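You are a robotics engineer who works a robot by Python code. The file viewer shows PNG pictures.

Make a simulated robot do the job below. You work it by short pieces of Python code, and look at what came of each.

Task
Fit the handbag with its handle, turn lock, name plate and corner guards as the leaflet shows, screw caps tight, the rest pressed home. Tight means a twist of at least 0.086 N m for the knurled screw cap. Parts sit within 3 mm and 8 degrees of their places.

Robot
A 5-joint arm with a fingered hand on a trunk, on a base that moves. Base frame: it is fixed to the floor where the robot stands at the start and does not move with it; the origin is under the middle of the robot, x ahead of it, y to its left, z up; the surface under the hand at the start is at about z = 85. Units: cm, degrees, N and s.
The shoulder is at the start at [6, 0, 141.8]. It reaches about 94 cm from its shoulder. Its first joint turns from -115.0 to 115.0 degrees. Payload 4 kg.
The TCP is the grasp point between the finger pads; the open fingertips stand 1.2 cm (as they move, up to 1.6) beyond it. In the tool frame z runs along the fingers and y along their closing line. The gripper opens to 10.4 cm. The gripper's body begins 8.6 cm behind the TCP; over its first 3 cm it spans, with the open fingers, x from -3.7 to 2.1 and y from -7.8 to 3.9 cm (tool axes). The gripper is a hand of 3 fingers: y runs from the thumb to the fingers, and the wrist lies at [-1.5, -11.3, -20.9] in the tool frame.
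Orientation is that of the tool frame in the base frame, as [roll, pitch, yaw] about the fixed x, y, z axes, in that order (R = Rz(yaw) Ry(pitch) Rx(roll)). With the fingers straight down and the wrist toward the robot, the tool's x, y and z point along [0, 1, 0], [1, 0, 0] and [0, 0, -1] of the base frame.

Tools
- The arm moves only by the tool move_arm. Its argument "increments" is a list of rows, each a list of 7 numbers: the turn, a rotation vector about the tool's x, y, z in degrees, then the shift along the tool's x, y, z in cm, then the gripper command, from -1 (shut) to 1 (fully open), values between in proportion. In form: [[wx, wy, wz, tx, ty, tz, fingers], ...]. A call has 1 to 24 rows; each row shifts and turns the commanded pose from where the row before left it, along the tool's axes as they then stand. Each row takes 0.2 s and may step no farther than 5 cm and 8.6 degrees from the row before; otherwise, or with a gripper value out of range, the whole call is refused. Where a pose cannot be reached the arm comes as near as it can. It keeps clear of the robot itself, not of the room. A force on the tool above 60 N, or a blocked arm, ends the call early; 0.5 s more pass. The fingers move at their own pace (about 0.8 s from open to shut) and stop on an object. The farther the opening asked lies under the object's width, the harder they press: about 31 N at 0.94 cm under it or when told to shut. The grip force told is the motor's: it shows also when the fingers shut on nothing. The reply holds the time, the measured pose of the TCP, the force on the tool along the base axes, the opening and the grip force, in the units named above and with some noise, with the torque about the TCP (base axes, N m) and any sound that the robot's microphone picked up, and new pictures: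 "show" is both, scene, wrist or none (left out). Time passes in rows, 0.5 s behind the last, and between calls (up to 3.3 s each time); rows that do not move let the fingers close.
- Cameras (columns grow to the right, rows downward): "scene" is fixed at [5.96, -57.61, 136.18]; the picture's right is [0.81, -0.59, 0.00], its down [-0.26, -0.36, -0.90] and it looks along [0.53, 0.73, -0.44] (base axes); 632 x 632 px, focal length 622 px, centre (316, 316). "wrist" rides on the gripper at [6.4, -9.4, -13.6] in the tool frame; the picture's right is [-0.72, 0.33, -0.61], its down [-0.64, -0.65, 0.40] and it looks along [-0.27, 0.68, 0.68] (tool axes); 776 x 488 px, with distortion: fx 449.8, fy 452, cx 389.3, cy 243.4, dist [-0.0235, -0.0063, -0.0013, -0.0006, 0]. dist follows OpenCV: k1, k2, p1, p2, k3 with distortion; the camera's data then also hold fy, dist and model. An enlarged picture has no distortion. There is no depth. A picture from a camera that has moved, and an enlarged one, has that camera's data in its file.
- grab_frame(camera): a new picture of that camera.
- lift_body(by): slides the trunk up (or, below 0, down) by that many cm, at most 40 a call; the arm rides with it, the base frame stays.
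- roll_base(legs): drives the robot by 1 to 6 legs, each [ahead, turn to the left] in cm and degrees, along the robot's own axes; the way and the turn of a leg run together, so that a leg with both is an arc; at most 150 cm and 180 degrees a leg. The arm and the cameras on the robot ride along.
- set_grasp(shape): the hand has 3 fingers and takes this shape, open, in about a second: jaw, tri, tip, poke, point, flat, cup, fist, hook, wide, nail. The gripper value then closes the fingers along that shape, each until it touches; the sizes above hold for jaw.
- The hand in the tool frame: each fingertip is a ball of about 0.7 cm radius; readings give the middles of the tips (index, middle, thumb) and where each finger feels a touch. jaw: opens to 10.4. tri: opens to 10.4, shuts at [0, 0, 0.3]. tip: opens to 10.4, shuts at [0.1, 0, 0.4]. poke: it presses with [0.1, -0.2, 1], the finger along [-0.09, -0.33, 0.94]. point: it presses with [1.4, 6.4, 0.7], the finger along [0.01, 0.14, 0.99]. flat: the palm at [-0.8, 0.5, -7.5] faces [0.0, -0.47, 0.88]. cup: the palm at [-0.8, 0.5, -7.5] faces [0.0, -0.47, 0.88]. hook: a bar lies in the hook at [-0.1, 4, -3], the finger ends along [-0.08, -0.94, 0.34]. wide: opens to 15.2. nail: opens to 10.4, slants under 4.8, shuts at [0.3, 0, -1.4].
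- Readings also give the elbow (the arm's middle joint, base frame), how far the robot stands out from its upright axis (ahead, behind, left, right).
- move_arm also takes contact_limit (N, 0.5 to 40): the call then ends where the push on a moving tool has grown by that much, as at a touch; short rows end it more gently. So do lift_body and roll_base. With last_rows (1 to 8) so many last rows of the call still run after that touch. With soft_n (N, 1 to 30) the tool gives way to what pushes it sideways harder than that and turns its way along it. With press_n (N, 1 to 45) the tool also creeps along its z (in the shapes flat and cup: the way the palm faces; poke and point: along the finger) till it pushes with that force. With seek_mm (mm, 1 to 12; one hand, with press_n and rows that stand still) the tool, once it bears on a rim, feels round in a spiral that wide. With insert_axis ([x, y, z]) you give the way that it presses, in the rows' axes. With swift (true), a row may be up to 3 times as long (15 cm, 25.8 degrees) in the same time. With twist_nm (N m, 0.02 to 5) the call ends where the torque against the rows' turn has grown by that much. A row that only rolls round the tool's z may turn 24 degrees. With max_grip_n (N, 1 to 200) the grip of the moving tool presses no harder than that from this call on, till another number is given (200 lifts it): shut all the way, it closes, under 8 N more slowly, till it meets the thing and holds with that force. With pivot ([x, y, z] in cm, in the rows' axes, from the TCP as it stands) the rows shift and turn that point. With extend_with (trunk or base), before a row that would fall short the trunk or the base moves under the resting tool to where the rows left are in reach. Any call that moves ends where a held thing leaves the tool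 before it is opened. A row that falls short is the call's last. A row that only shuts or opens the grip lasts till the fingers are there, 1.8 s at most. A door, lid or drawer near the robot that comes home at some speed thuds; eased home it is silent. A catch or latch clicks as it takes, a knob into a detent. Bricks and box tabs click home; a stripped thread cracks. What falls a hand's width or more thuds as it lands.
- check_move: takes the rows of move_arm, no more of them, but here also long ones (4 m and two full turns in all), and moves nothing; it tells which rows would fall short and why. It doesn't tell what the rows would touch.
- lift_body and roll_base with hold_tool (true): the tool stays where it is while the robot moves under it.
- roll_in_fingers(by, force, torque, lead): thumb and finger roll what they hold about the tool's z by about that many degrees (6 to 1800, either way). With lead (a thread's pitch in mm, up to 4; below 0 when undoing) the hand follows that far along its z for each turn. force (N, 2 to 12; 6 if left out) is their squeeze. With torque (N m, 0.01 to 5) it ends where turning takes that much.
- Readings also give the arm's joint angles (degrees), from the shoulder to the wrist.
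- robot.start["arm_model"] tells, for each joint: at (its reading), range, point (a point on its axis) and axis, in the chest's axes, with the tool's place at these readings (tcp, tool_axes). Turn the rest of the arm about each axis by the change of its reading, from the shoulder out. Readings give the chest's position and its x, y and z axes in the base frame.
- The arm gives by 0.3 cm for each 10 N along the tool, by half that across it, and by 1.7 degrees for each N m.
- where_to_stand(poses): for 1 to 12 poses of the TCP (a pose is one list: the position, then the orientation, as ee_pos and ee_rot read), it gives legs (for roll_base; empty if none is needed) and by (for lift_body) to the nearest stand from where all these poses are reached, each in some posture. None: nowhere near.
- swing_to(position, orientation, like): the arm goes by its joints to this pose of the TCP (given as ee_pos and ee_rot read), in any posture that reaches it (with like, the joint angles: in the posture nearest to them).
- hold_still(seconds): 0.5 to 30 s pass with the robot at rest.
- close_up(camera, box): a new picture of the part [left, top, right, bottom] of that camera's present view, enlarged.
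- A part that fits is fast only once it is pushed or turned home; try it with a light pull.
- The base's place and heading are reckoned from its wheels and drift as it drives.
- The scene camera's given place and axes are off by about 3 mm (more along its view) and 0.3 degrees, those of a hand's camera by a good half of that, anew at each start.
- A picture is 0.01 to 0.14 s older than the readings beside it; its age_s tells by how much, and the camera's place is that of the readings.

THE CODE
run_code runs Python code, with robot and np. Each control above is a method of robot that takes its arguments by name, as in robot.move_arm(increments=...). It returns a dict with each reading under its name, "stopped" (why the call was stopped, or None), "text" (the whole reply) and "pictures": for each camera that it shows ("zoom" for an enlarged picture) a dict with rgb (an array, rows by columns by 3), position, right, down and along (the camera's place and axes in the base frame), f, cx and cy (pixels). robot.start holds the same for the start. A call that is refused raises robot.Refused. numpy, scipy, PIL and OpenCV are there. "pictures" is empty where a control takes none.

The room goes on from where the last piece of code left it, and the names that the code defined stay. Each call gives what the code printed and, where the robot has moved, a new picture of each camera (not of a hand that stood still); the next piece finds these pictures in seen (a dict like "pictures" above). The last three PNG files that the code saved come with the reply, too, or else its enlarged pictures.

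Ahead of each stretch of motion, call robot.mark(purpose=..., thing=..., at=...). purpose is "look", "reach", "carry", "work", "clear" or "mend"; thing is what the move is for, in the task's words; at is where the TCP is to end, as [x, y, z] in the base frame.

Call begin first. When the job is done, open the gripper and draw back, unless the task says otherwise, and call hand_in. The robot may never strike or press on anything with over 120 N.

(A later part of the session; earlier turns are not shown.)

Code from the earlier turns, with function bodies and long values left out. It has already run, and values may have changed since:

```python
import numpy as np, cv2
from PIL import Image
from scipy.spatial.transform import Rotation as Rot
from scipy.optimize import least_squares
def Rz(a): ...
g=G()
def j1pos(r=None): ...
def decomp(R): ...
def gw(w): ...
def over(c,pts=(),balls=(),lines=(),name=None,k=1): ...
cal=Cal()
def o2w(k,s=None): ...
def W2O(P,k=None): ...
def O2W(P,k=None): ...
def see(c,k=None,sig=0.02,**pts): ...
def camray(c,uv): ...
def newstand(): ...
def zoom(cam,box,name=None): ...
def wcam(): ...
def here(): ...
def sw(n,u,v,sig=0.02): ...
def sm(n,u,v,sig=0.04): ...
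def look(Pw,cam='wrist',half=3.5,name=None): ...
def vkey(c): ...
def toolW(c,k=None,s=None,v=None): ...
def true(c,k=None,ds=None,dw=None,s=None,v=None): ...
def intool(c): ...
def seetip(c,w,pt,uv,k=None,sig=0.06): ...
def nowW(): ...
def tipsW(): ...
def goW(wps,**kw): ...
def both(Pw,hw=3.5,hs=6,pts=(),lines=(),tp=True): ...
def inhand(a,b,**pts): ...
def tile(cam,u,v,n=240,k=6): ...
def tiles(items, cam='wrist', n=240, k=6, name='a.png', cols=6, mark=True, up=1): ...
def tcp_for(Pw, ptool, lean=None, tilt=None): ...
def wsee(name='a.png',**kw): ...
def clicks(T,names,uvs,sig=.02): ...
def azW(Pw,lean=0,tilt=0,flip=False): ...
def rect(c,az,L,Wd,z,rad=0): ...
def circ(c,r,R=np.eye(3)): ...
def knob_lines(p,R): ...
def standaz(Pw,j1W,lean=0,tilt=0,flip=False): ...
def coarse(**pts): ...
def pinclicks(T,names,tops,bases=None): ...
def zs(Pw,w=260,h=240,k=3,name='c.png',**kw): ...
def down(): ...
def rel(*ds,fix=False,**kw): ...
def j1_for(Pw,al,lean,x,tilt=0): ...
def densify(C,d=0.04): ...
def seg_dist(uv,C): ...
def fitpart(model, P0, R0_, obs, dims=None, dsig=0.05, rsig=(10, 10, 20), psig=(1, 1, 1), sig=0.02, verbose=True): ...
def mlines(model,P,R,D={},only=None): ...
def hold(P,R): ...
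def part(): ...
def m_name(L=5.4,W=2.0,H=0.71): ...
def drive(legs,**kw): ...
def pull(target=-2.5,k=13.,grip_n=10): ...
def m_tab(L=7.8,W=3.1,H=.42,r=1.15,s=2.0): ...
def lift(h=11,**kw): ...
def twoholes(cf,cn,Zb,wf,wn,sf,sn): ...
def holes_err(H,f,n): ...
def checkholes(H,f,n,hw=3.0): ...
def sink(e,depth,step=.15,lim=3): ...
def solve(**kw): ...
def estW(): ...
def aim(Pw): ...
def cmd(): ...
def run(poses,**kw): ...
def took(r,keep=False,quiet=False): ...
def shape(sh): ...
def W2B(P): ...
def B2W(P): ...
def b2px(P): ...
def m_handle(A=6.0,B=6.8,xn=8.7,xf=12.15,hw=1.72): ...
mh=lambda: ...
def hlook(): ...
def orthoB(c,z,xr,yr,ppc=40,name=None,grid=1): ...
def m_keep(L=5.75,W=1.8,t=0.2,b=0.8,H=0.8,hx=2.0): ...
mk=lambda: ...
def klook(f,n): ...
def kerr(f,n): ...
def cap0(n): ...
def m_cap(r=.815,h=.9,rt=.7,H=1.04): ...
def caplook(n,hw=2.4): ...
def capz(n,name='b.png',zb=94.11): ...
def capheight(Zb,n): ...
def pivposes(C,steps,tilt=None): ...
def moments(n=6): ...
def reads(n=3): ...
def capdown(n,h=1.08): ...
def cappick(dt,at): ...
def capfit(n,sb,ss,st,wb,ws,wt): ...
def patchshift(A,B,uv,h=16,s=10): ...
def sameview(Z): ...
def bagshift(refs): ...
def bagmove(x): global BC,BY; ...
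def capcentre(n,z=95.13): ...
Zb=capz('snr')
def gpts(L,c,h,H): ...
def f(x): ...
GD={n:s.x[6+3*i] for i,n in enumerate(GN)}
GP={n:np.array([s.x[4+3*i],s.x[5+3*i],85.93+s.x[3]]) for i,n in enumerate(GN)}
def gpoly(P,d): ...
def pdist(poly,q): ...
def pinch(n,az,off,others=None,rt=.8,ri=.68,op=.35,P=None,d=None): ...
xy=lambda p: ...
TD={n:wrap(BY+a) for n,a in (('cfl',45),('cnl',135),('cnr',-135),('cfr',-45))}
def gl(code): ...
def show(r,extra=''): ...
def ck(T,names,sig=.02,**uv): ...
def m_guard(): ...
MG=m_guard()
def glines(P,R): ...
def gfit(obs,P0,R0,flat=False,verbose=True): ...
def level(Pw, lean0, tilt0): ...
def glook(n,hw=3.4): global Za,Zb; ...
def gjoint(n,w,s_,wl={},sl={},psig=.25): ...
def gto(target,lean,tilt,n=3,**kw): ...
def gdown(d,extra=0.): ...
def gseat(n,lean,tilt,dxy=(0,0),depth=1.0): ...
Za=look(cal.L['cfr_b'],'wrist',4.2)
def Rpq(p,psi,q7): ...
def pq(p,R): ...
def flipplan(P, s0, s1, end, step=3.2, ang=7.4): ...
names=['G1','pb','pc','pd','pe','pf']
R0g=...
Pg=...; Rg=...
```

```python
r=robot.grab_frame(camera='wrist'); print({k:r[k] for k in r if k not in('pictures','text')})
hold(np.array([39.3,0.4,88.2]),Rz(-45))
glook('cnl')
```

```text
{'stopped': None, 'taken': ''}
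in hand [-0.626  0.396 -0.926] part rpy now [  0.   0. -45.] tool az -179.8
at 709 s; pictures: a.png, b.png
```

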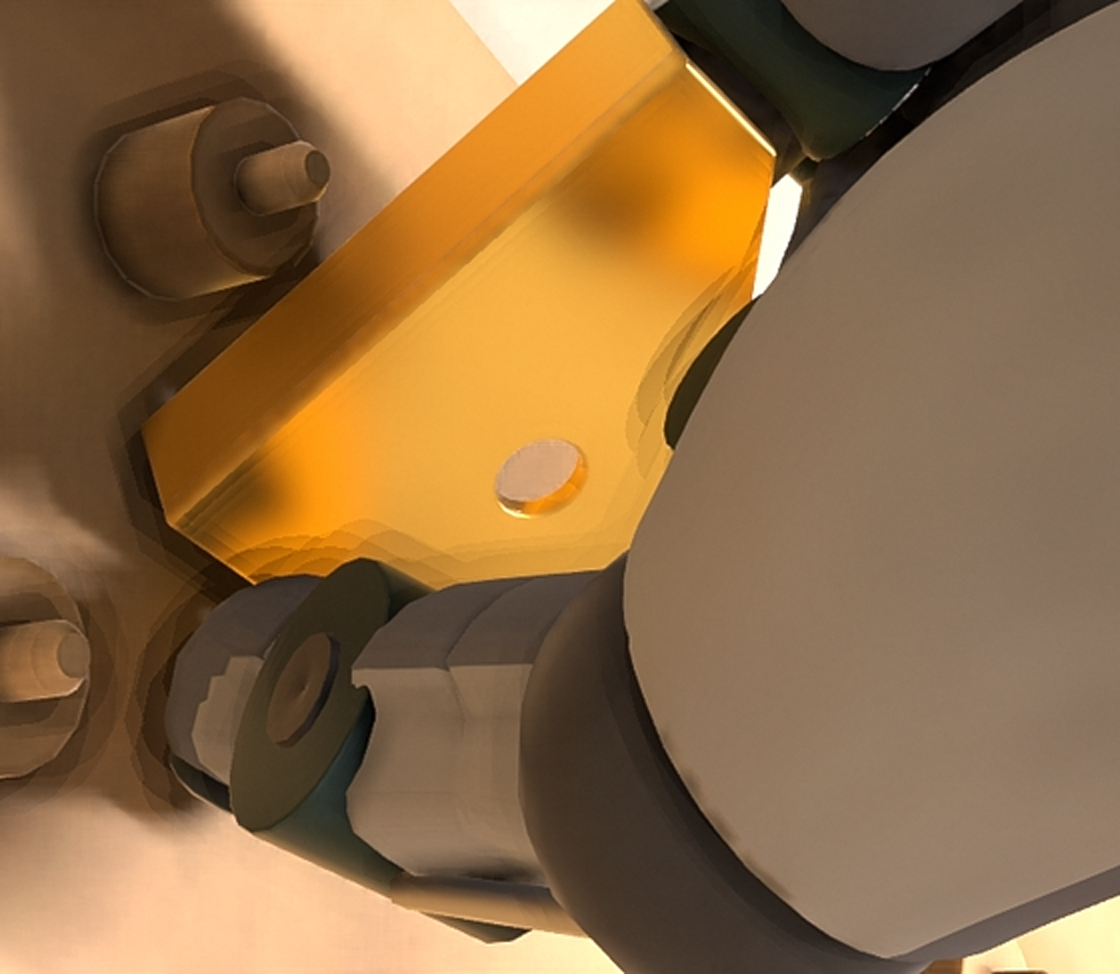

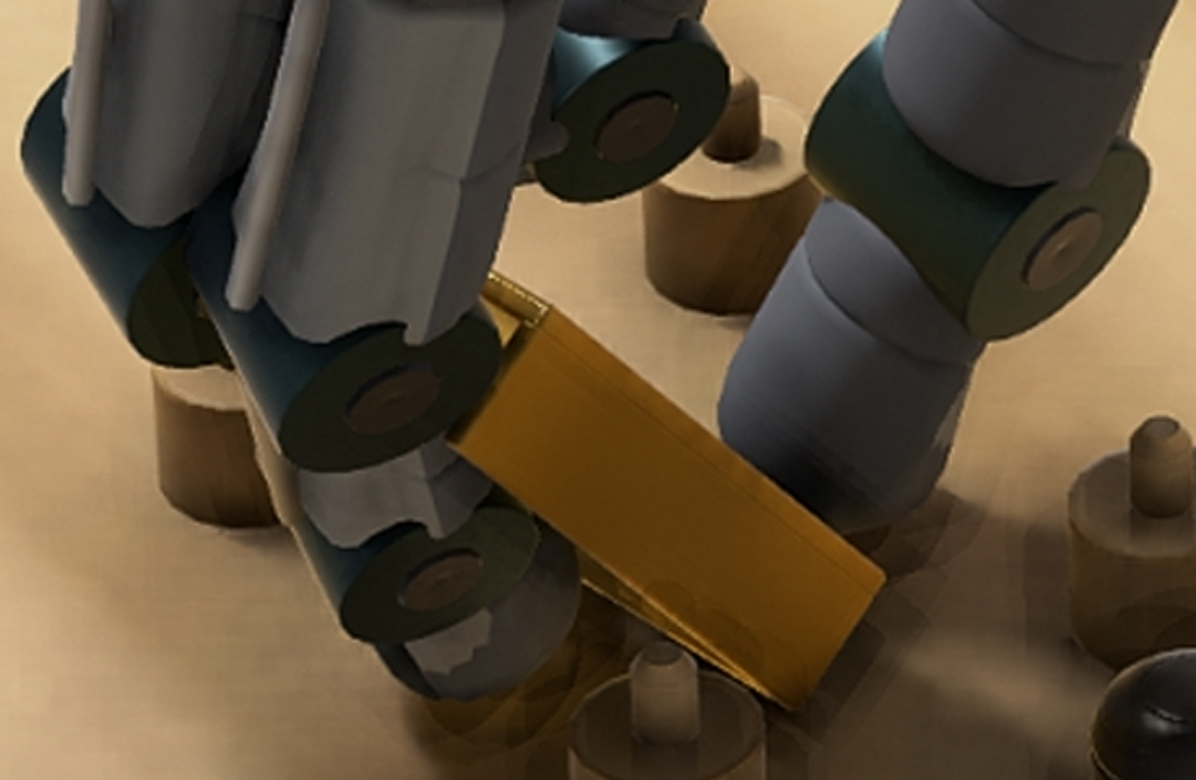

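```python
R0g=Rot.from_rotvec([0,55,0],degrees=True).as_matrix()@Rz(-45)
Pg,Rg=gfit([(true(Za),dict(C=(168,523),Cb=(141,428),B1=(687,62),B2=(776,155),O=(541,478))),(true(Zb),dict(C=(887,578),Cb=(792,712),B1=(548,306),B1b=(447,440)))],np.array([39.6,.4,88.1]),R0g)
for k in ['C','Cb','A1b','A1','B1b','B1','B2','A2']: print(k,(Pg+Rg@MG[k]).round(2))
print(np.degrees(np.arccos(Rg[2,2])),tipsW(),nowW()[0])
over(true(Za),lines=glines(Pg,Rg),name='a.png'); over(true(Zb),lines=glines(Pg,Rg),name='b.png')
```

```text
guard [39.165  0.48  87.982] rpy [-41.9  34.5 -49.1] rms 0.045 max 0.116
C [40.58 -1.15 86.5 ]
Cb [39.74 -1.28 85.85]
A1b [39.01  3.29 85.9 ]
A1 [39.84  3.42 86.55]
B1b [36.95 -1.77 89.5 ]
B1 [37.78 -1.64 90.15]
B2 [37.62 -0.6  90.17]
A2 [39.2   3.31 87.38]
52.17499982657794 [[38.426 -0.002 86.725]
 [40.112 -0.173 92.023]
 [41.176  0.175 86.894]] [39.697  0.004 87.155]
at 709 s; pictures: a.png, b.png
```

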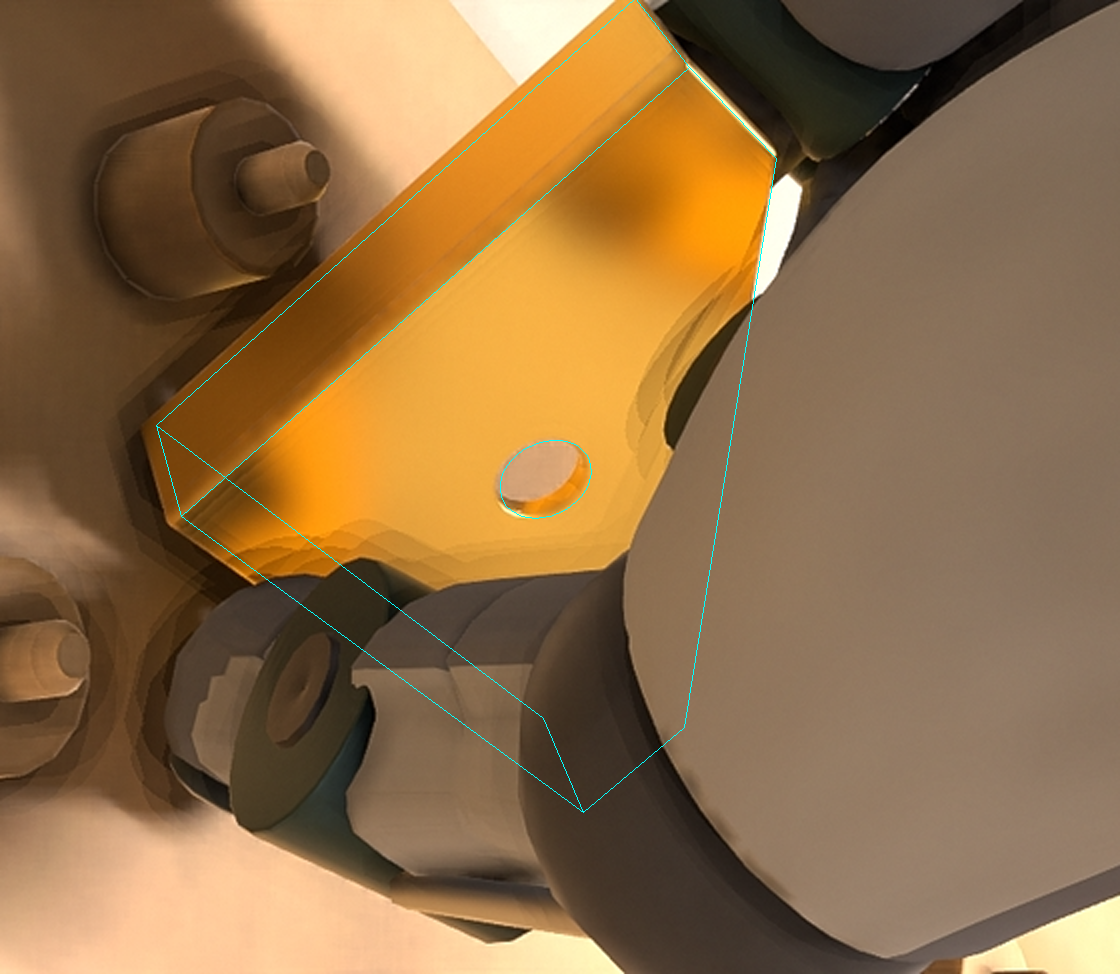

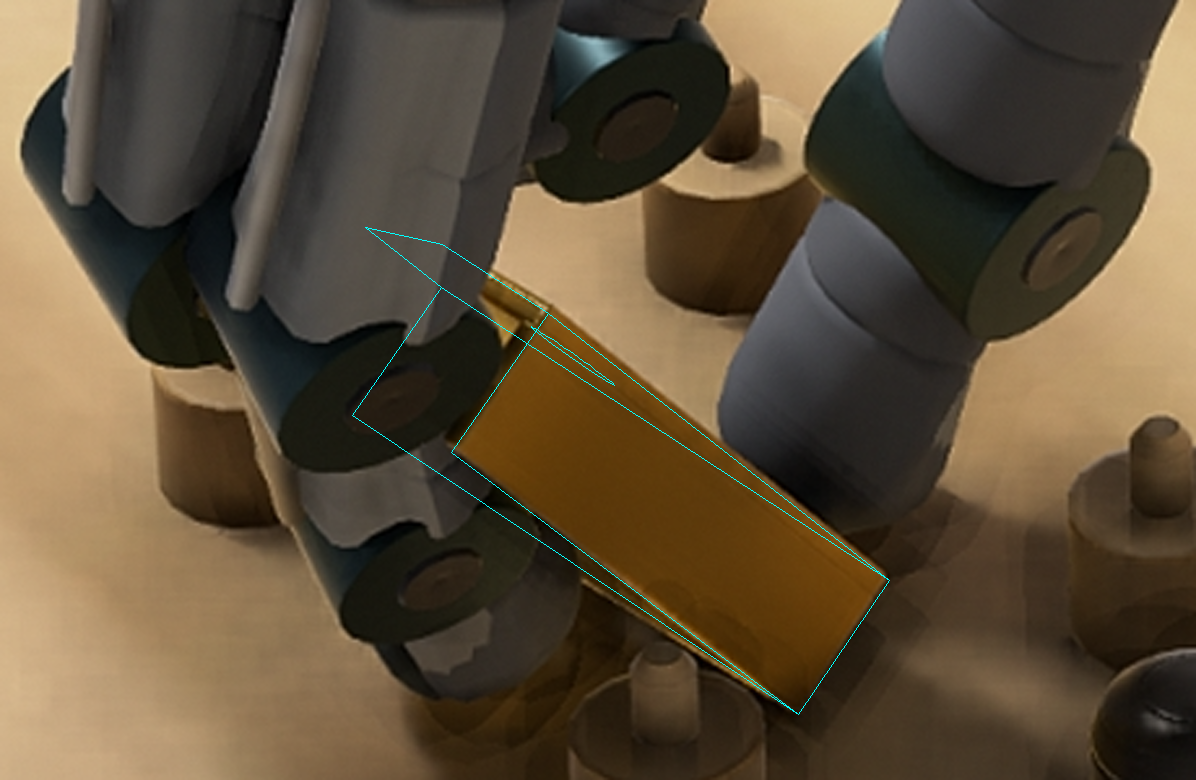

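```python
robot.mark(purpose="mend",thing="corner guard",at=[39.6,0.0,87.7])
g.cmd=None
r=rel([.1,-.1,.25],[.1,-.1,.3],[0,0,0],[0,0,0],[0,0,0],grip=[gw(1.2),gw(1.2),-1,-1,-1],max_grip_n=7)
print(r['fingertips'])
glook('cnl')
```

```text
t 711.9 odo [39.52  0.01 87.64] W [39.81 -0.29 87.64] azW -179.8 lean -13.3 tilt 0.1 F [-0.5, -0.8, -1.0] M [-0.03, -0.01, 0.01] w 0.30 gf 3.4  
    mean force: [-0.15, 0.04, -0.11]
    touch: [[0.18, 0.05, 0.37], -, [0.1, -0.23, 0.4]]
    joints allow a turn about the tool's z of: [0.0, 0.0]
[[0.2, 0.6, 0.27], [-0.97, -0.4, -5.35], [0.07, -0.82, 0.31]]
at 712 s; pictures: scene, wrist, a.png, b.png
```

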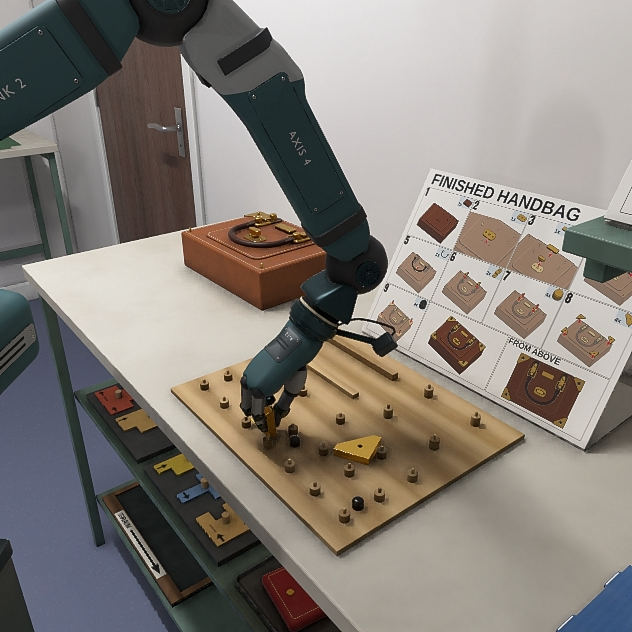

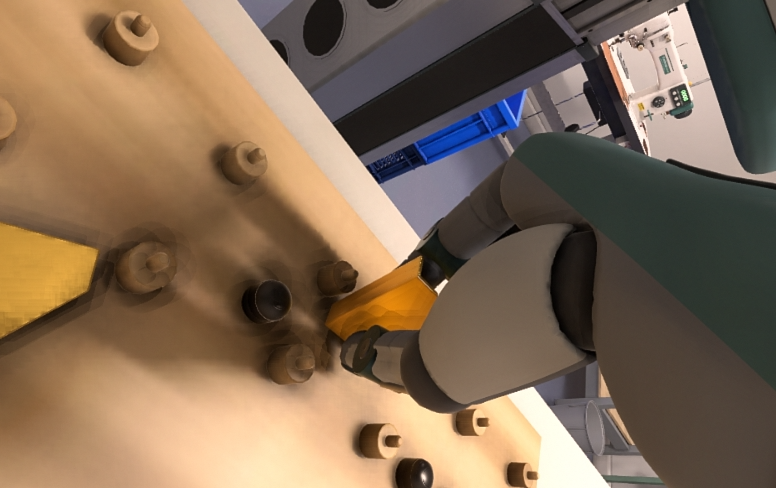

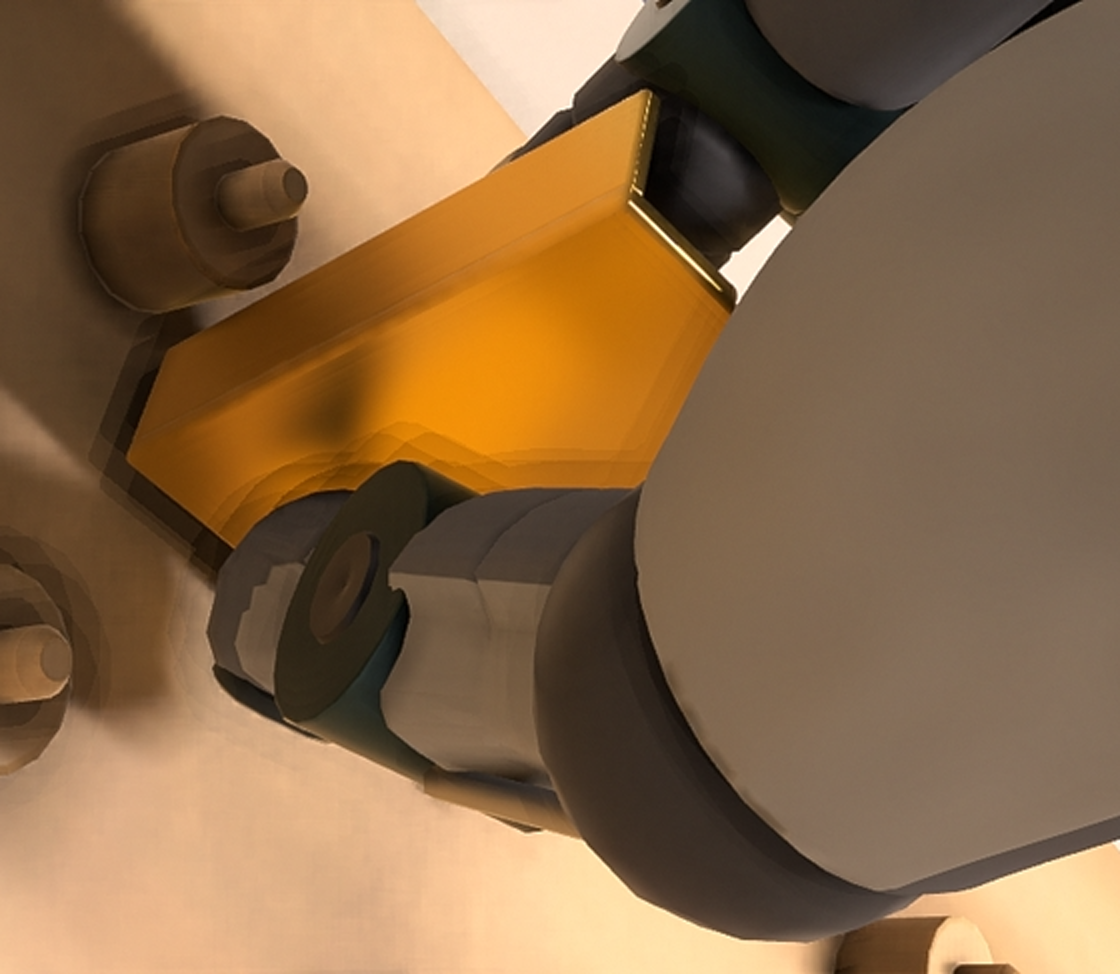

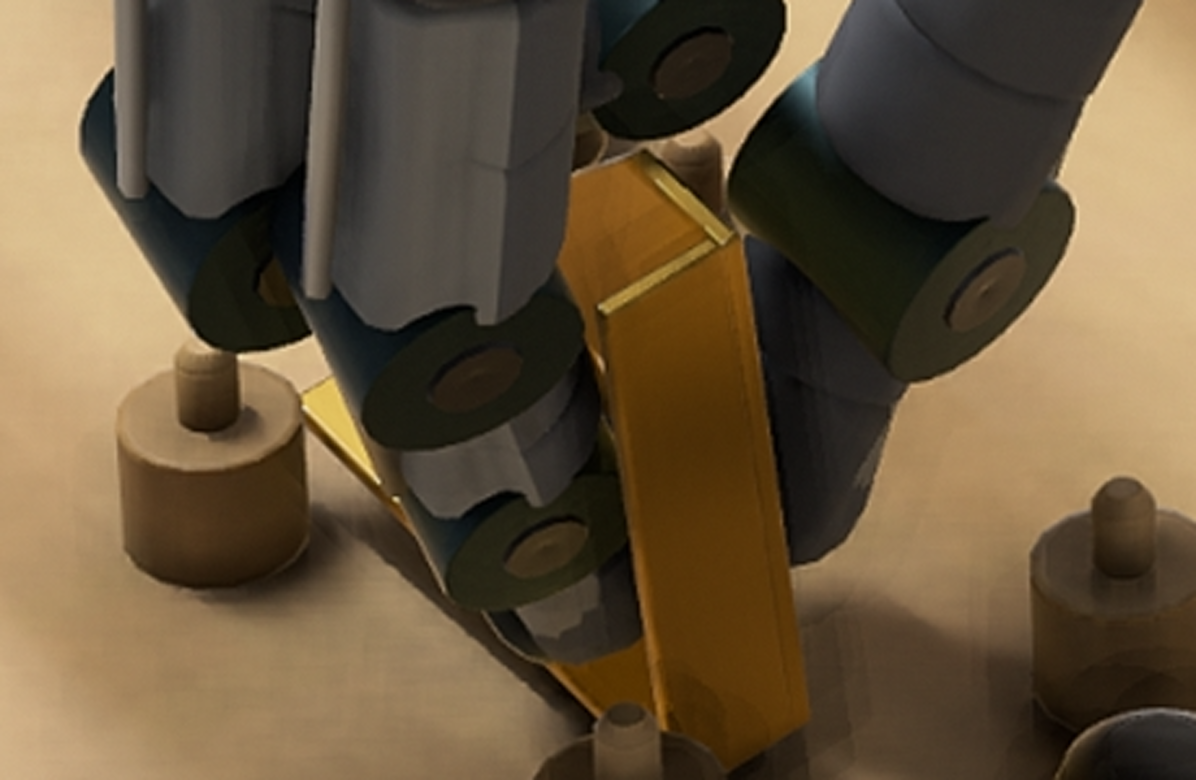

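```python
robot.mark(purpose="mend",thing="corner guard",at=[40,0,90.6])
r=rel([.05,0,.3],[.05,0,.7],[0,0,1.0],[0,0,.7],[0,0,.3],grip=-1,max_grip_n=9)
print(r['fingertips'])
hold(nowW()[0]+[0,.4,.5],Rz(-45))
glook('cnl')
```

```text
t 713.3 odo [39.74  0.   90.7 ] W [40.03 -0.3  90.7 ] azW -179.8 lean -13.2 tilt 0.0 F [0.0, 0.0, -0.9] M [0.01, -0.01, 0.02] w 0.07 gf 4.2  
    touch: [[0.02, -0.02, 0.33], -, [0.07, -0.26, 0.4]]
    joints allow a turn about the tool's z of: [0.0, 0.0]
[[0.11, 0.56, 0.37], [-0.85, -0.31, -5.56], [0.07, -0.82, 0.31]]
in hand [-0.504 -0.001 -0.395] part rpy now [  0.   0. -45.] tool az -179.8
at 713 s; pictures: scene, wrist, a.png, b.png
```

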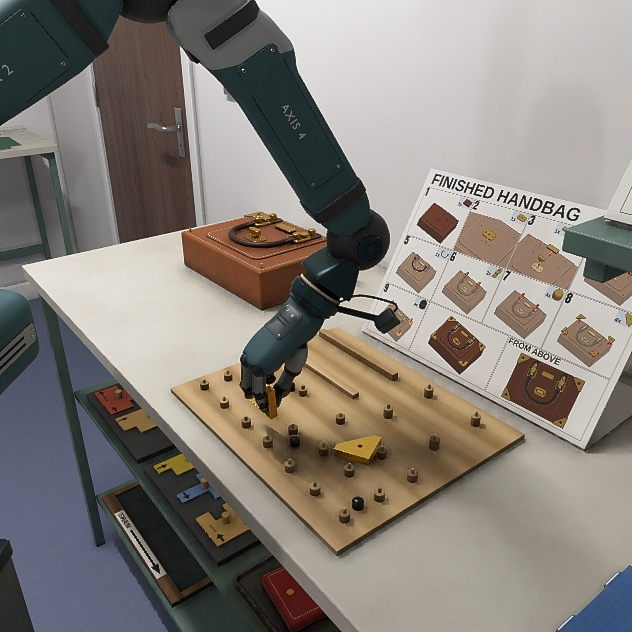

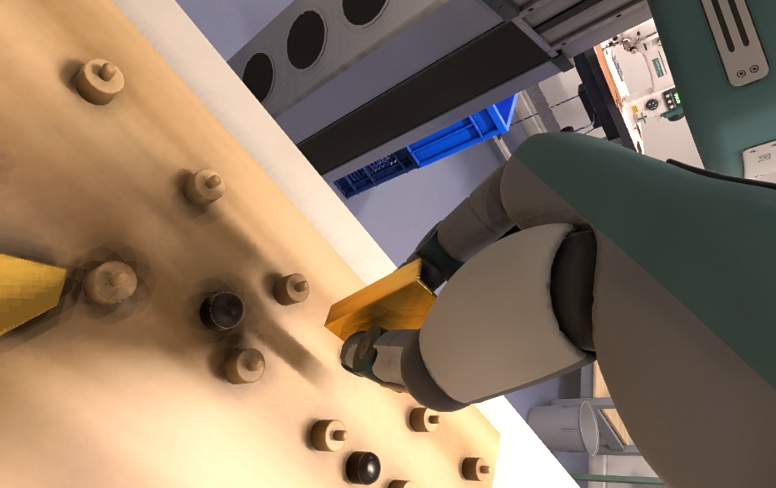

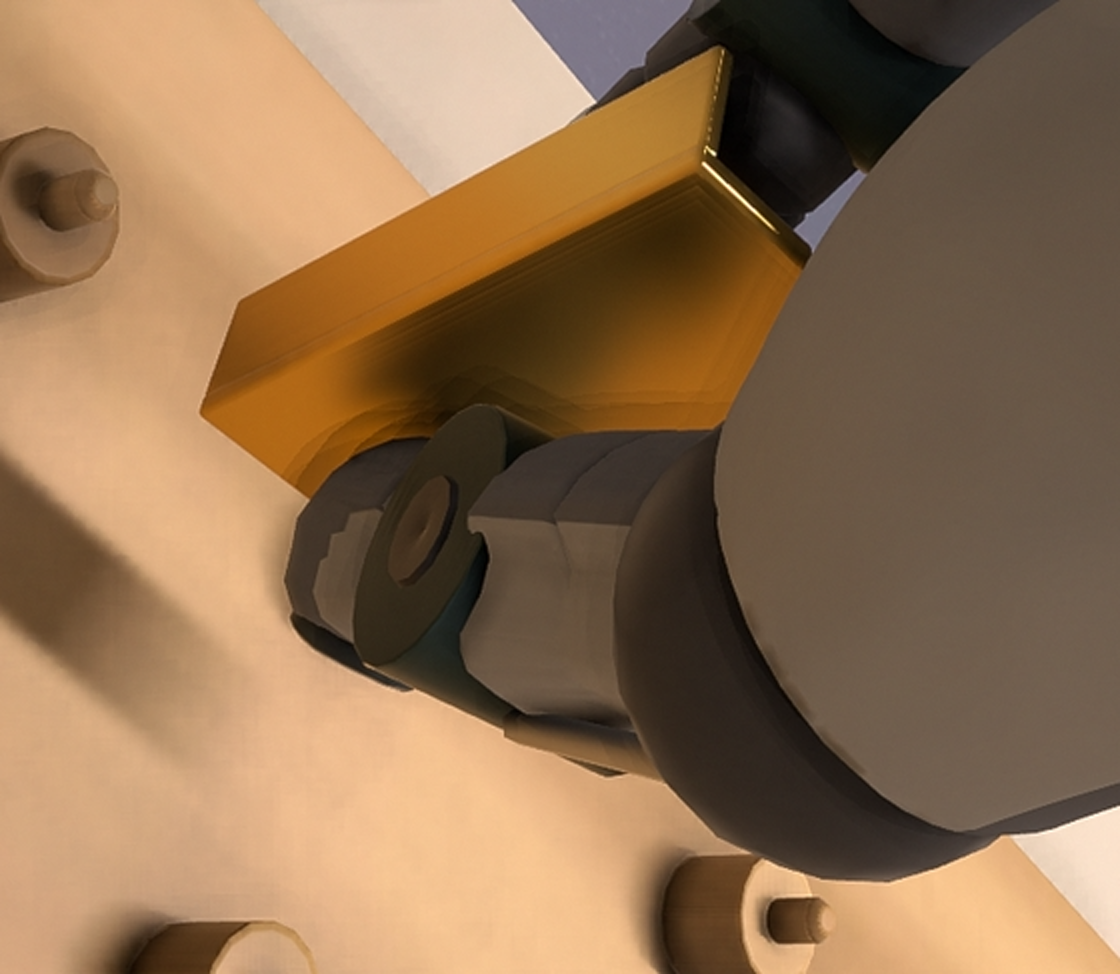

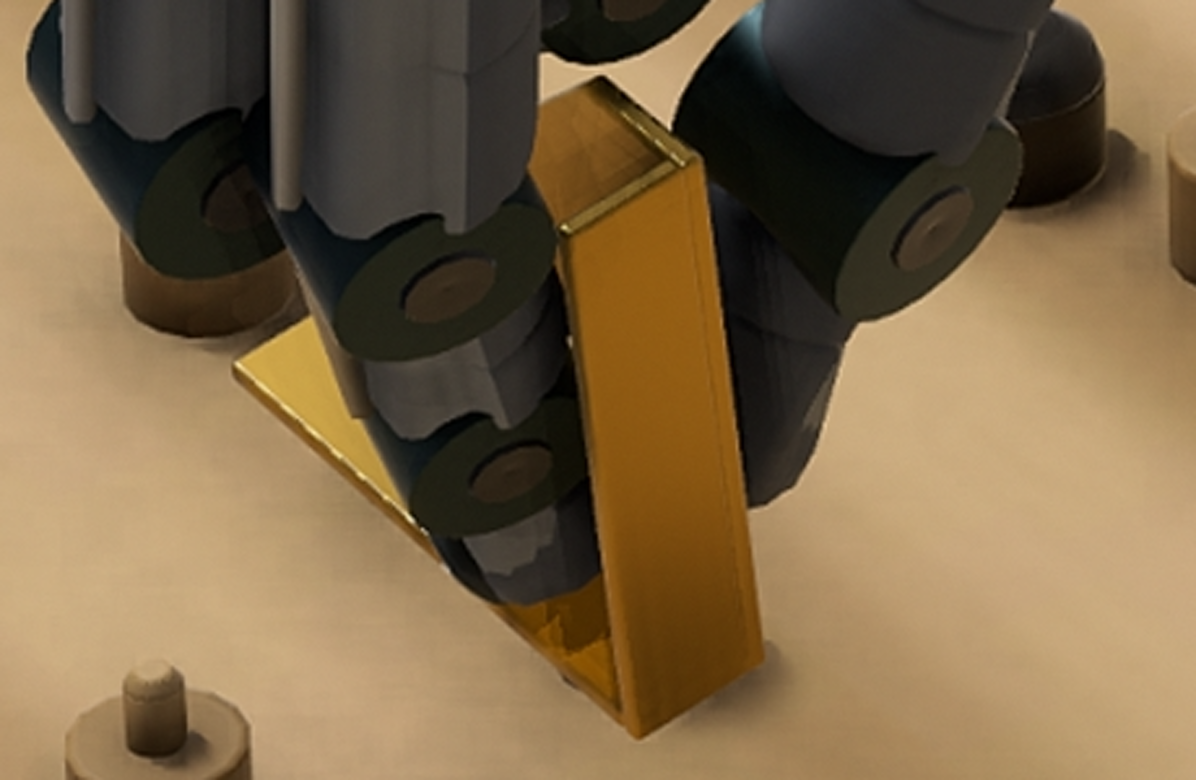

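```python
R0g=Rot.from_rotvec([0,85,0],degrees=True).as_matrix()@Rz(-45)
hold(nowW()[0]+[0.1,.4,.3],R0g)
Pg,Rg,e=gjoint('cnl',dict(C=(200,412),Cb=(239,302),B1=(701,158),B1b=(724,45),eA=[(310,497)]),dict(C=(765,657),Cb=(638,740),B1=(702,155),B1b=(565,234),A1b=(233,378),B2=(606,76)))
g.hoff=np.zeros(3)
for k in ['C','Cb','A1b','A1','B1b','B1','B2','A2']: print(k,(Pg+Rg@MG[k]).round(2),(g.Pt+g.Rt@MG[k]).round(2))
EM=g.Pt+g.Rt@(MG['Cb']+MG['A1b'])/2; ED=g.Rt@(MG['A1b']-MG['Cb']); ED/=np.linalg.norm(ED)
def laypose(Em,dirlay,x0=(-10,62)):
    # Em: world place of the middle of skirt A's lower edge; the edge level, and leg A along dirlay+135
    A,t=o2w(cal.k); want=Rz(dirlay+135)@[1,0,0]
    def pose(x):
        p=np.array(Em,float)
        for i in range(4): R=Rpq(aim(p),*x); p=np.array(Em)-A@R@EM
        return p,R
    so=least_squares(lambda x:A@pose(x)[1]@ED-want,x0); p,R=pose(so.x)
    Rg_=A@R@g.Rt; return p,R,so.x,np.degrees(np.arccos(Rg_[2,2])),so.cost
for Em in ([40.5,38,85.1],[39,42,85.1],[37,44,85.1],[37,48,85.1]):
    hole=np.array(Em)+Rz(110.6)@(-(MG['Cb']+MG['A1b'])/2); j=np.array([0,47.2])
    b1=np.degrees(np.arctan2(*(cal.L['cnl_t'][:2]-j)[::-1])); b2=np.degrees(np.arctan2(*(hole[:2]-j)[::-1])); dl=TD['cnl']-(b1-b2)-2.5
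    p,R,x,tl,c=laypose(Em,dl); print(Em,'dir %.1f'%dl,'bX %.1f'%b2,p.round(1),x.round(1),'plate tilt %.1f'%tl,np.round(decomp(R),1),c)
```

```text
in hand [-0.458 -0.101 -0.2  ] part rpy now [-82.947  44.782 -85.019] tool az -179.8
guard [39.864  0.165 91.317] rpy [-75.7  50.4 -75.4] want yaw 138.3 rms 0.014 max 0.031 sd [0.09 0.15 0.12 0.17 0.21 0.31] hand off [-0.22  0.16 -0.06] in hand [-0.41 -0.07 -0.62]
 to pin [18.689 60.995  2.748]
C [40.28 -1.45 89.3 ] [ 1.62 -0.49  0.97]
Cb [39.23 -1.51 89.13] [1.72 0.57 1.12]
A1b [38.87  3.07 89.63] [-2.86  0.91  1.69]
A1 [39.92  3.14 89.8 ] [-2.96 -0.14  1.54]
B1b [38.54 -2.06 93.68] [ 1.21  1.26 -3.43]
B1 [39.59 -2.   93.84] [ 1.11  0.21 -3.58]
B2 [39.51 -0.95 93.96] [ 0.07  0.29 -3.45]
A2 [39.77  3.01 90.83] [-3.07  0.02  0.5 ]
[40.5, 38, 85.1] dir 109.7 bX -12.7 [41.2 38.6 86.5] [-9.7 56.8] plate tilt 39.4 [-31.1 -10.9  41.8] 1.2419656931045084e-15
[39, 42, 85.1] dir 114.7 bX -7.7 [39.6 42.6 86.5] [-9.7 57. ] plate tilt 39.4 [-26.1 -10.9  41.8] 7.470444440599628e-16
[37, 44, 85.1] dir 117.2 bX -5.2 [37.6 44.6 86.5] [-9.6 57.9] plate tilt 39.6 [-23.6 -10.9  41.6] 3.4205007618640056e-17
[37, 48, 85.1] dir 123.1 bX 0.7 [37.5 48.7 86.5] [-9.9 55.5] plate tilt 39.1 [-17.8 -11.   42.1] 1.4747348659272394e-14
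at 713 s; pictures: a.png, b.png
```

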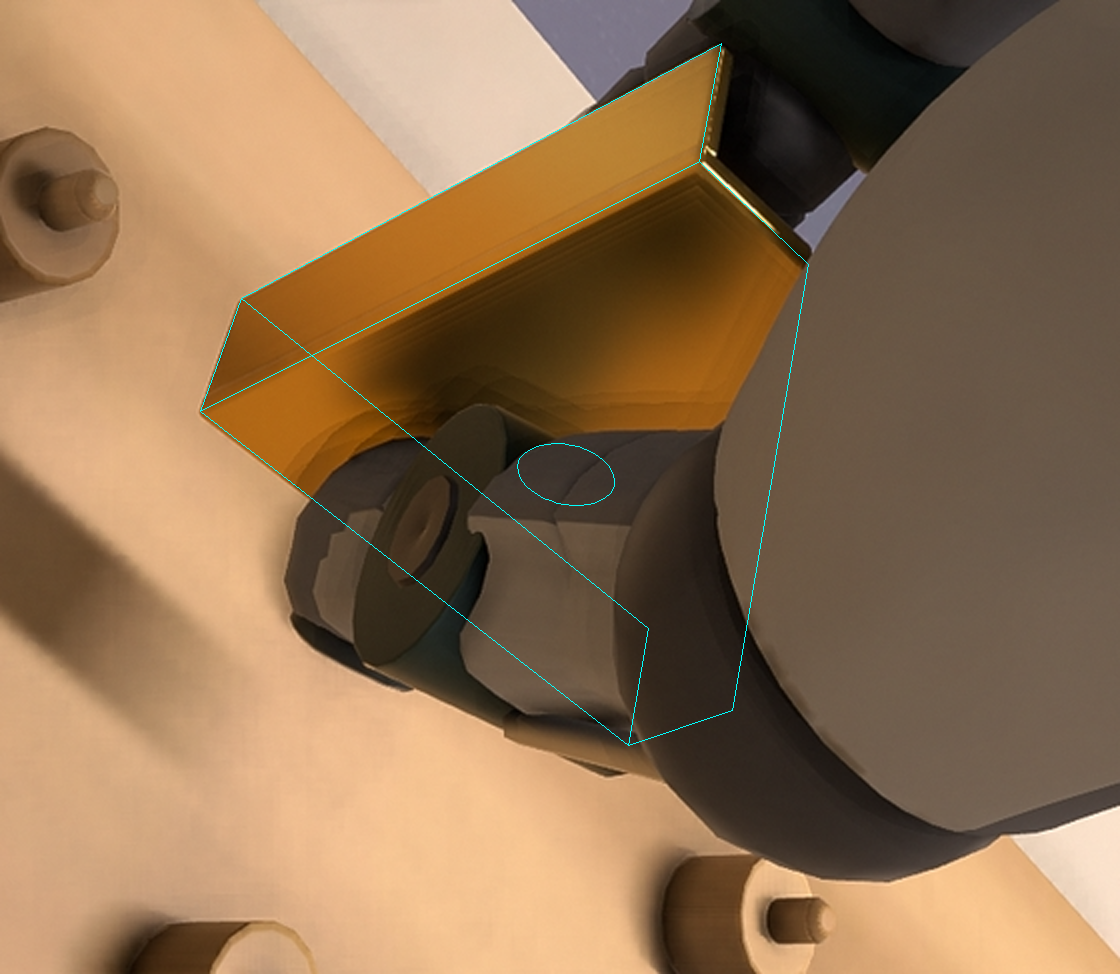

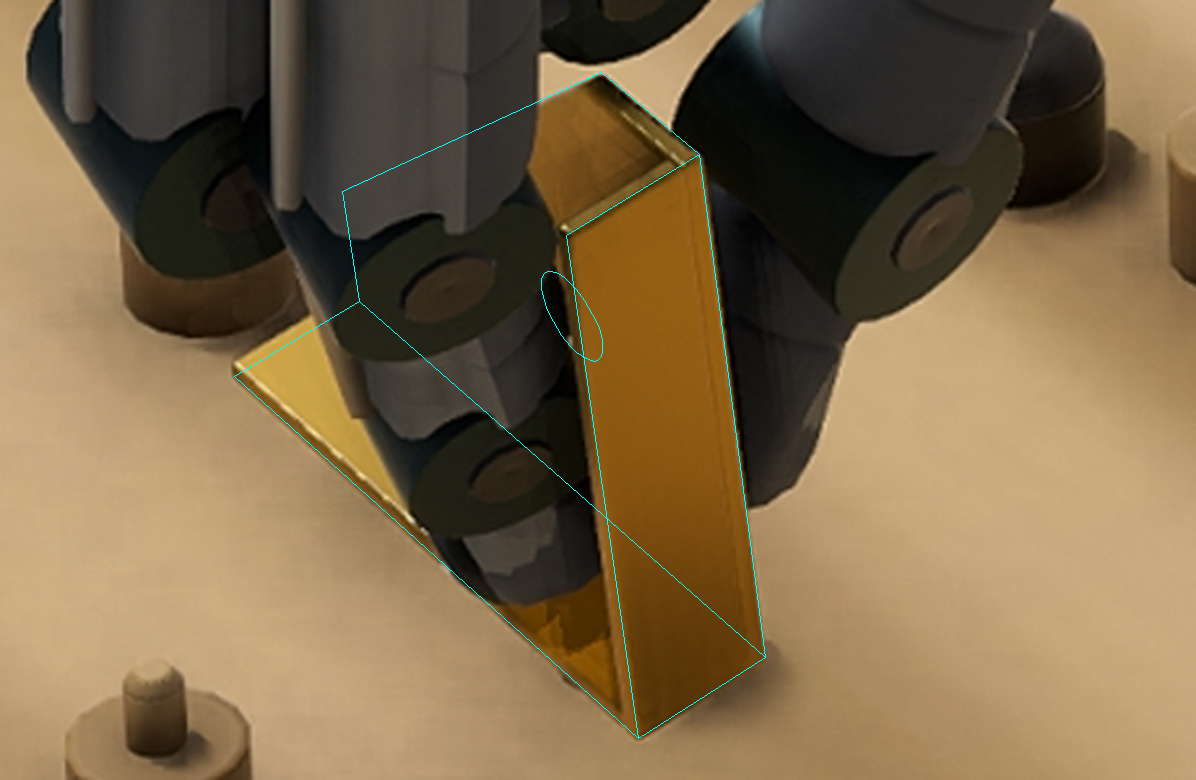

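```python
def pathpq(P,a1,s0=0.05,s1=.85,step=3.0,ang=7.0):
    p0,R0_=cmd(); K=np.array([p0]+list(P)); pts=K
    for i in range(3): pts=np.vstack([pts[:1]]+[[.75*a+.25*b,.25*a+.75*b] for a,b in zip(pts[:-1],pts[1:])]+[pts[-1:]])
    sl=np.r_[0,np.cumsum(np.linalg.norm(np.diff(pts,axis=0),axis=1))]; sl/=sl[-1]; t=np.linspace(0,1,400)
    pp=np.stack([np.interp(t,sl,pts[:,i]) for i in range(3)],1)
    a0=pq(p0,R0_); u=np.clip((t-s0)/(s1-s0),0,1); u=.5*u+.5*(u*u*(3-2*u))
    q=a0[1]+(a1[1]-a0[1])*u; ps=a0[0]+(a1[0]-a0[0])*u
    Rs=Rot.from_matrix([Rpq(p,a,b) for p,a,b in zip(pp,ps,q)])
    ds=np.maximum(np.linalg.norm(np.diff(pp,axis=0),axis=1)/step,np.degrees((Rs[:-1].inv()*Rs[1:]).magnitude())/ang); Sx=np.r_[0,np.cumsum(ds)]
    n=max(4,int(np.ceil(Sx[-1]+1.7))); w=np.ones(n); w[0]=w[-1]=.35; w[1]=w[-2]=.8; sv=np.cumsum(w)/w.sum()*Sx[-1]
    out=[]
    for x in np.interp(sv,Sx,t):
        p=np.array([np.interp(x,t,pp[:,i]) for i in range(3)]); out.append((p,Rpq(p,np.interp(x,t,ps),np.interp(x,t,q))))
    print('rows',n,'start',np.round(a0,1),'end',np.round(a1,1)); return out
DL=114.7; Em=np.array([39,42,85.1])
p,R,x,tl,c=laypose(Em+[0,0,1.3],DL)
poses=pathpq([aim(w) for w in ([39.8,6,92.3],[39.7,36,92.],p)],x)
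print([round(O2W(q)[2],1) for q,_ in poses])
robot.mark(purpose="mend",thing="corner guard",at=[float(v) for v in W2O(p-[0,0,1.3])])
r=run(poses,grip=-1,max_grip_n=9)
print(r['joint angles'],r['fingertips'])
glook('cnl')
```

```text
rows 26 start [-38.9 159. ] end [-9.7 57. ]
[np.float64(91.0), np.float64(91.5), np.float64(91.8), np.float64(92.0), np.float64(92.1), np.float64(92.1), np.float64(92.2), np.float64(92.2), np.float64(92.2), np.float64(92.2), np.float64(92.2), np.float64(92.2), np.float64(92.2), np.float64(92.2), np.float64(92.1), np.float64(92.1), np.float64(92.1), np.float64(92.0), np.float64(91.9), np.float64(91.8), np.float64(91.6), np.float64(91.3), np.float64(90.8), np.float64(89.7), np.float64(88.4), np.float64(87.9)]
t 718.6 odo [39.49 40.22 89.7 ] W [39.72 39.92 89.7 ] azW -28.6 lean -10.8 tilt 41.8 F [-0.4, -0.7, -1.0] M [-0.02, -0.01, 0.0] w 0.01 gf 3.8  
    touch: [[0.06, 0.05, 0.27], -, [0.04, -0.22, 0.31]]
    joints allow a turn about the tool's z of: [0.0, 0.0]
t 719.4 odo [39.43 43.21 87.89] W [39.65 42.91 87.89] azW -26.1 lean -10.8 tilt 41.8 F [-0.1, 0.1, -0.1] M [0.01, 0.0, 0.01] w 0.00 gf 3.9  
    touch: [[0.06, 0.18, 0.32], -, [0.06, -0.07, 0.47]]
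    joints allow a turn about the tool's z of: [0.0, 0.0]
[11.5, 51.6, 0.0, 93.5, 0.0, 44.4, 57.1] [[0.19, 0.57, 0.39], [-0.86, -0.28, -5.47], [0.07, -0.82, 0.31]]
at 719 s; pictures: scene, wrist, a.png, b.png
```

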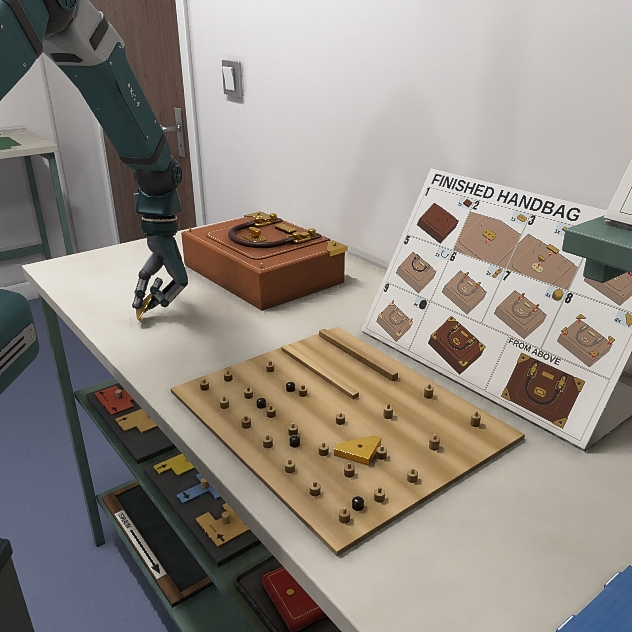

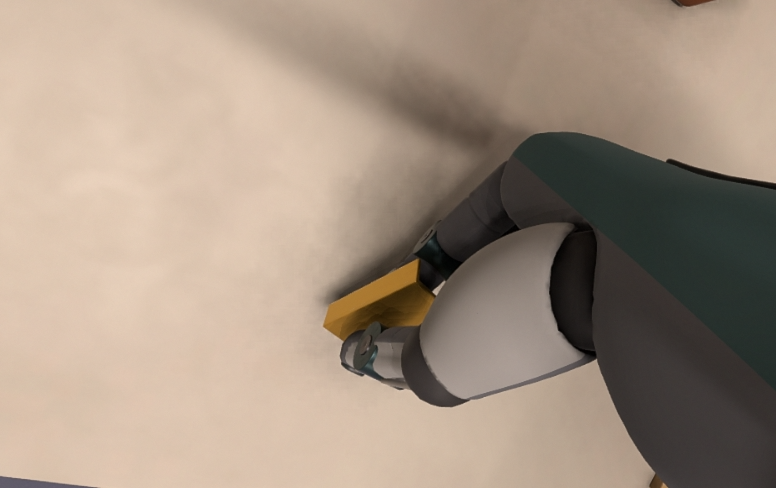

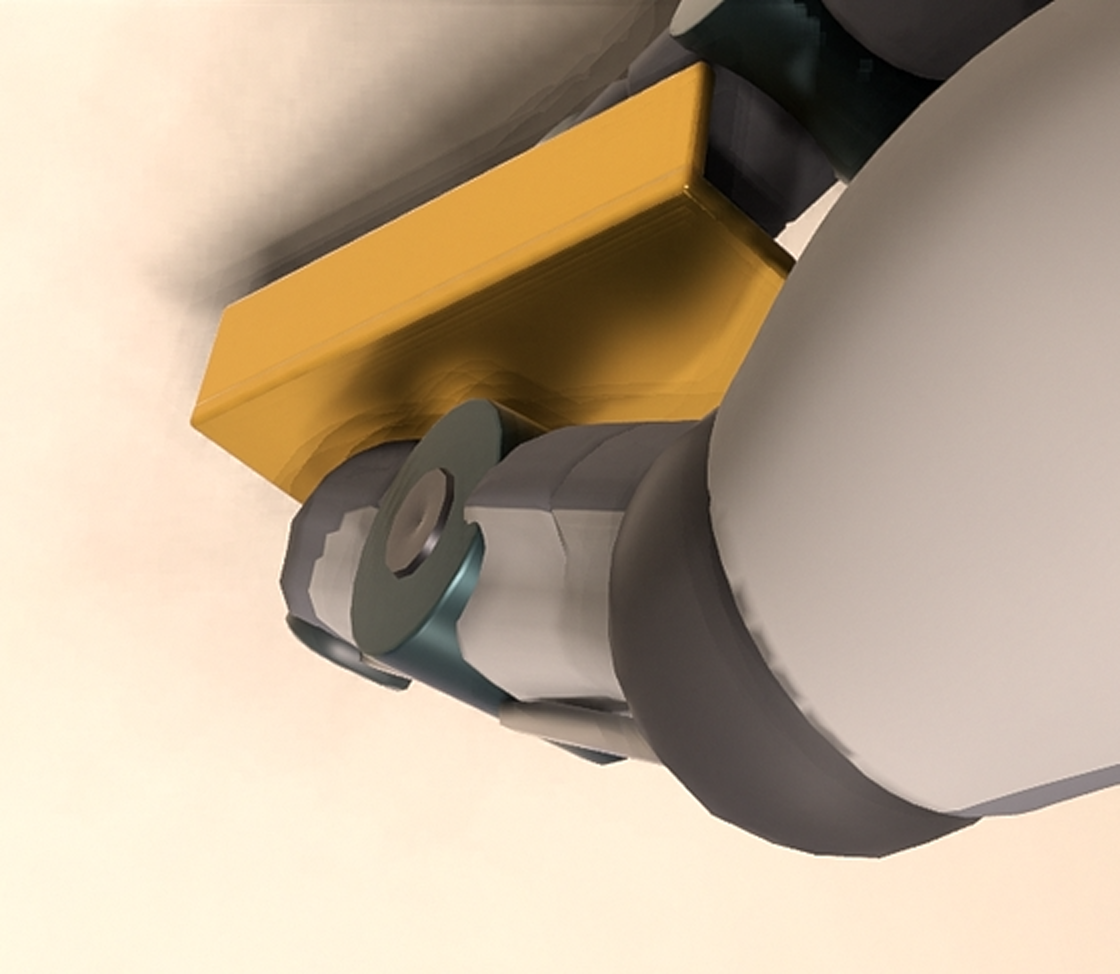

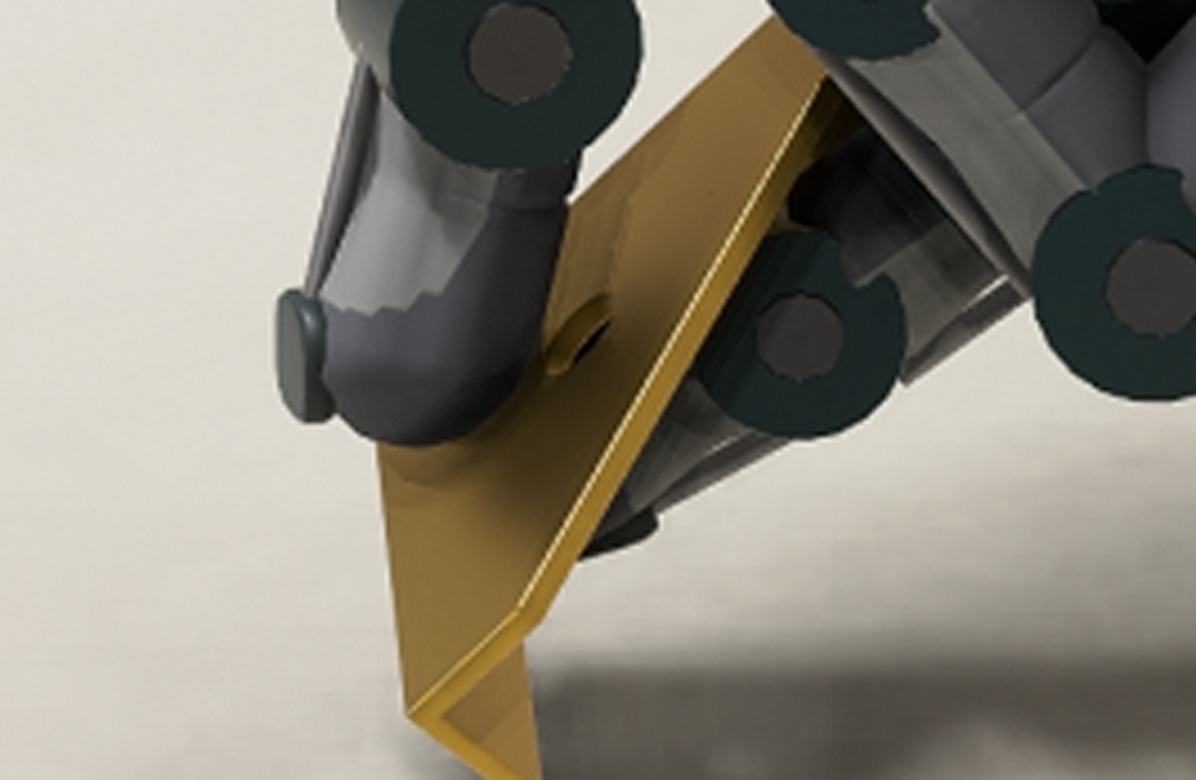

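```python
def relpq(ds,keep=True,**kw):
    p,R=cmd(); ps,q=pq(p,R); A,_=o2w(cal.k); j=j1pos(); b0=np.degrees(np.arctan2(p[1]-j[1],p[0]-j[0])); poses=[]
    for d in ds:
        p=p+A.T@np.array(d,float); b=np.degrees(np.arctan2(p[1]-j[1],p[0]-j[0])); poses.append((p,Rpq(p,ps,q+(b-b0)*keep)))
    return run(poses,**kw)
r=relpq([[0,0,-.4],[0,0,-.4],[0,0,-.25]]+[[0,0,-.15]]*5,grip=-1,max_grip_n=9,contact_limit=1.5)
Zs=zs(np.array([41,42,86.5]),w=600,h=440,k=2,name='b.png')
```

```text
t 721.3 odo [39.44 42.96 86.66] W [39.66 42.66 86.66] azW -26.1 lean -10.7 tilt 41.7 F [-0.4, 0.3, -0.6] M [0.01, -0.01, 0.0] w 0.00 gf 4.6 STOP: stopped in row 7: the force on the tool changed by as much as was asked; the commanded pose now lies on the row's line, as far along as the tool got 
    touch: [[0.08, -0.03, 0.29], -, [0.02, -0.18, 0.38]]
    joints allow a turn about the tool's z of: [0.0, 0.0]
    stopped in row 7: the force on the tool changed by as much as was asked; the commanded pose now lies on the row's line, as far along as the tool got
at 721 s; pictures: scene, wrist, b.png
```

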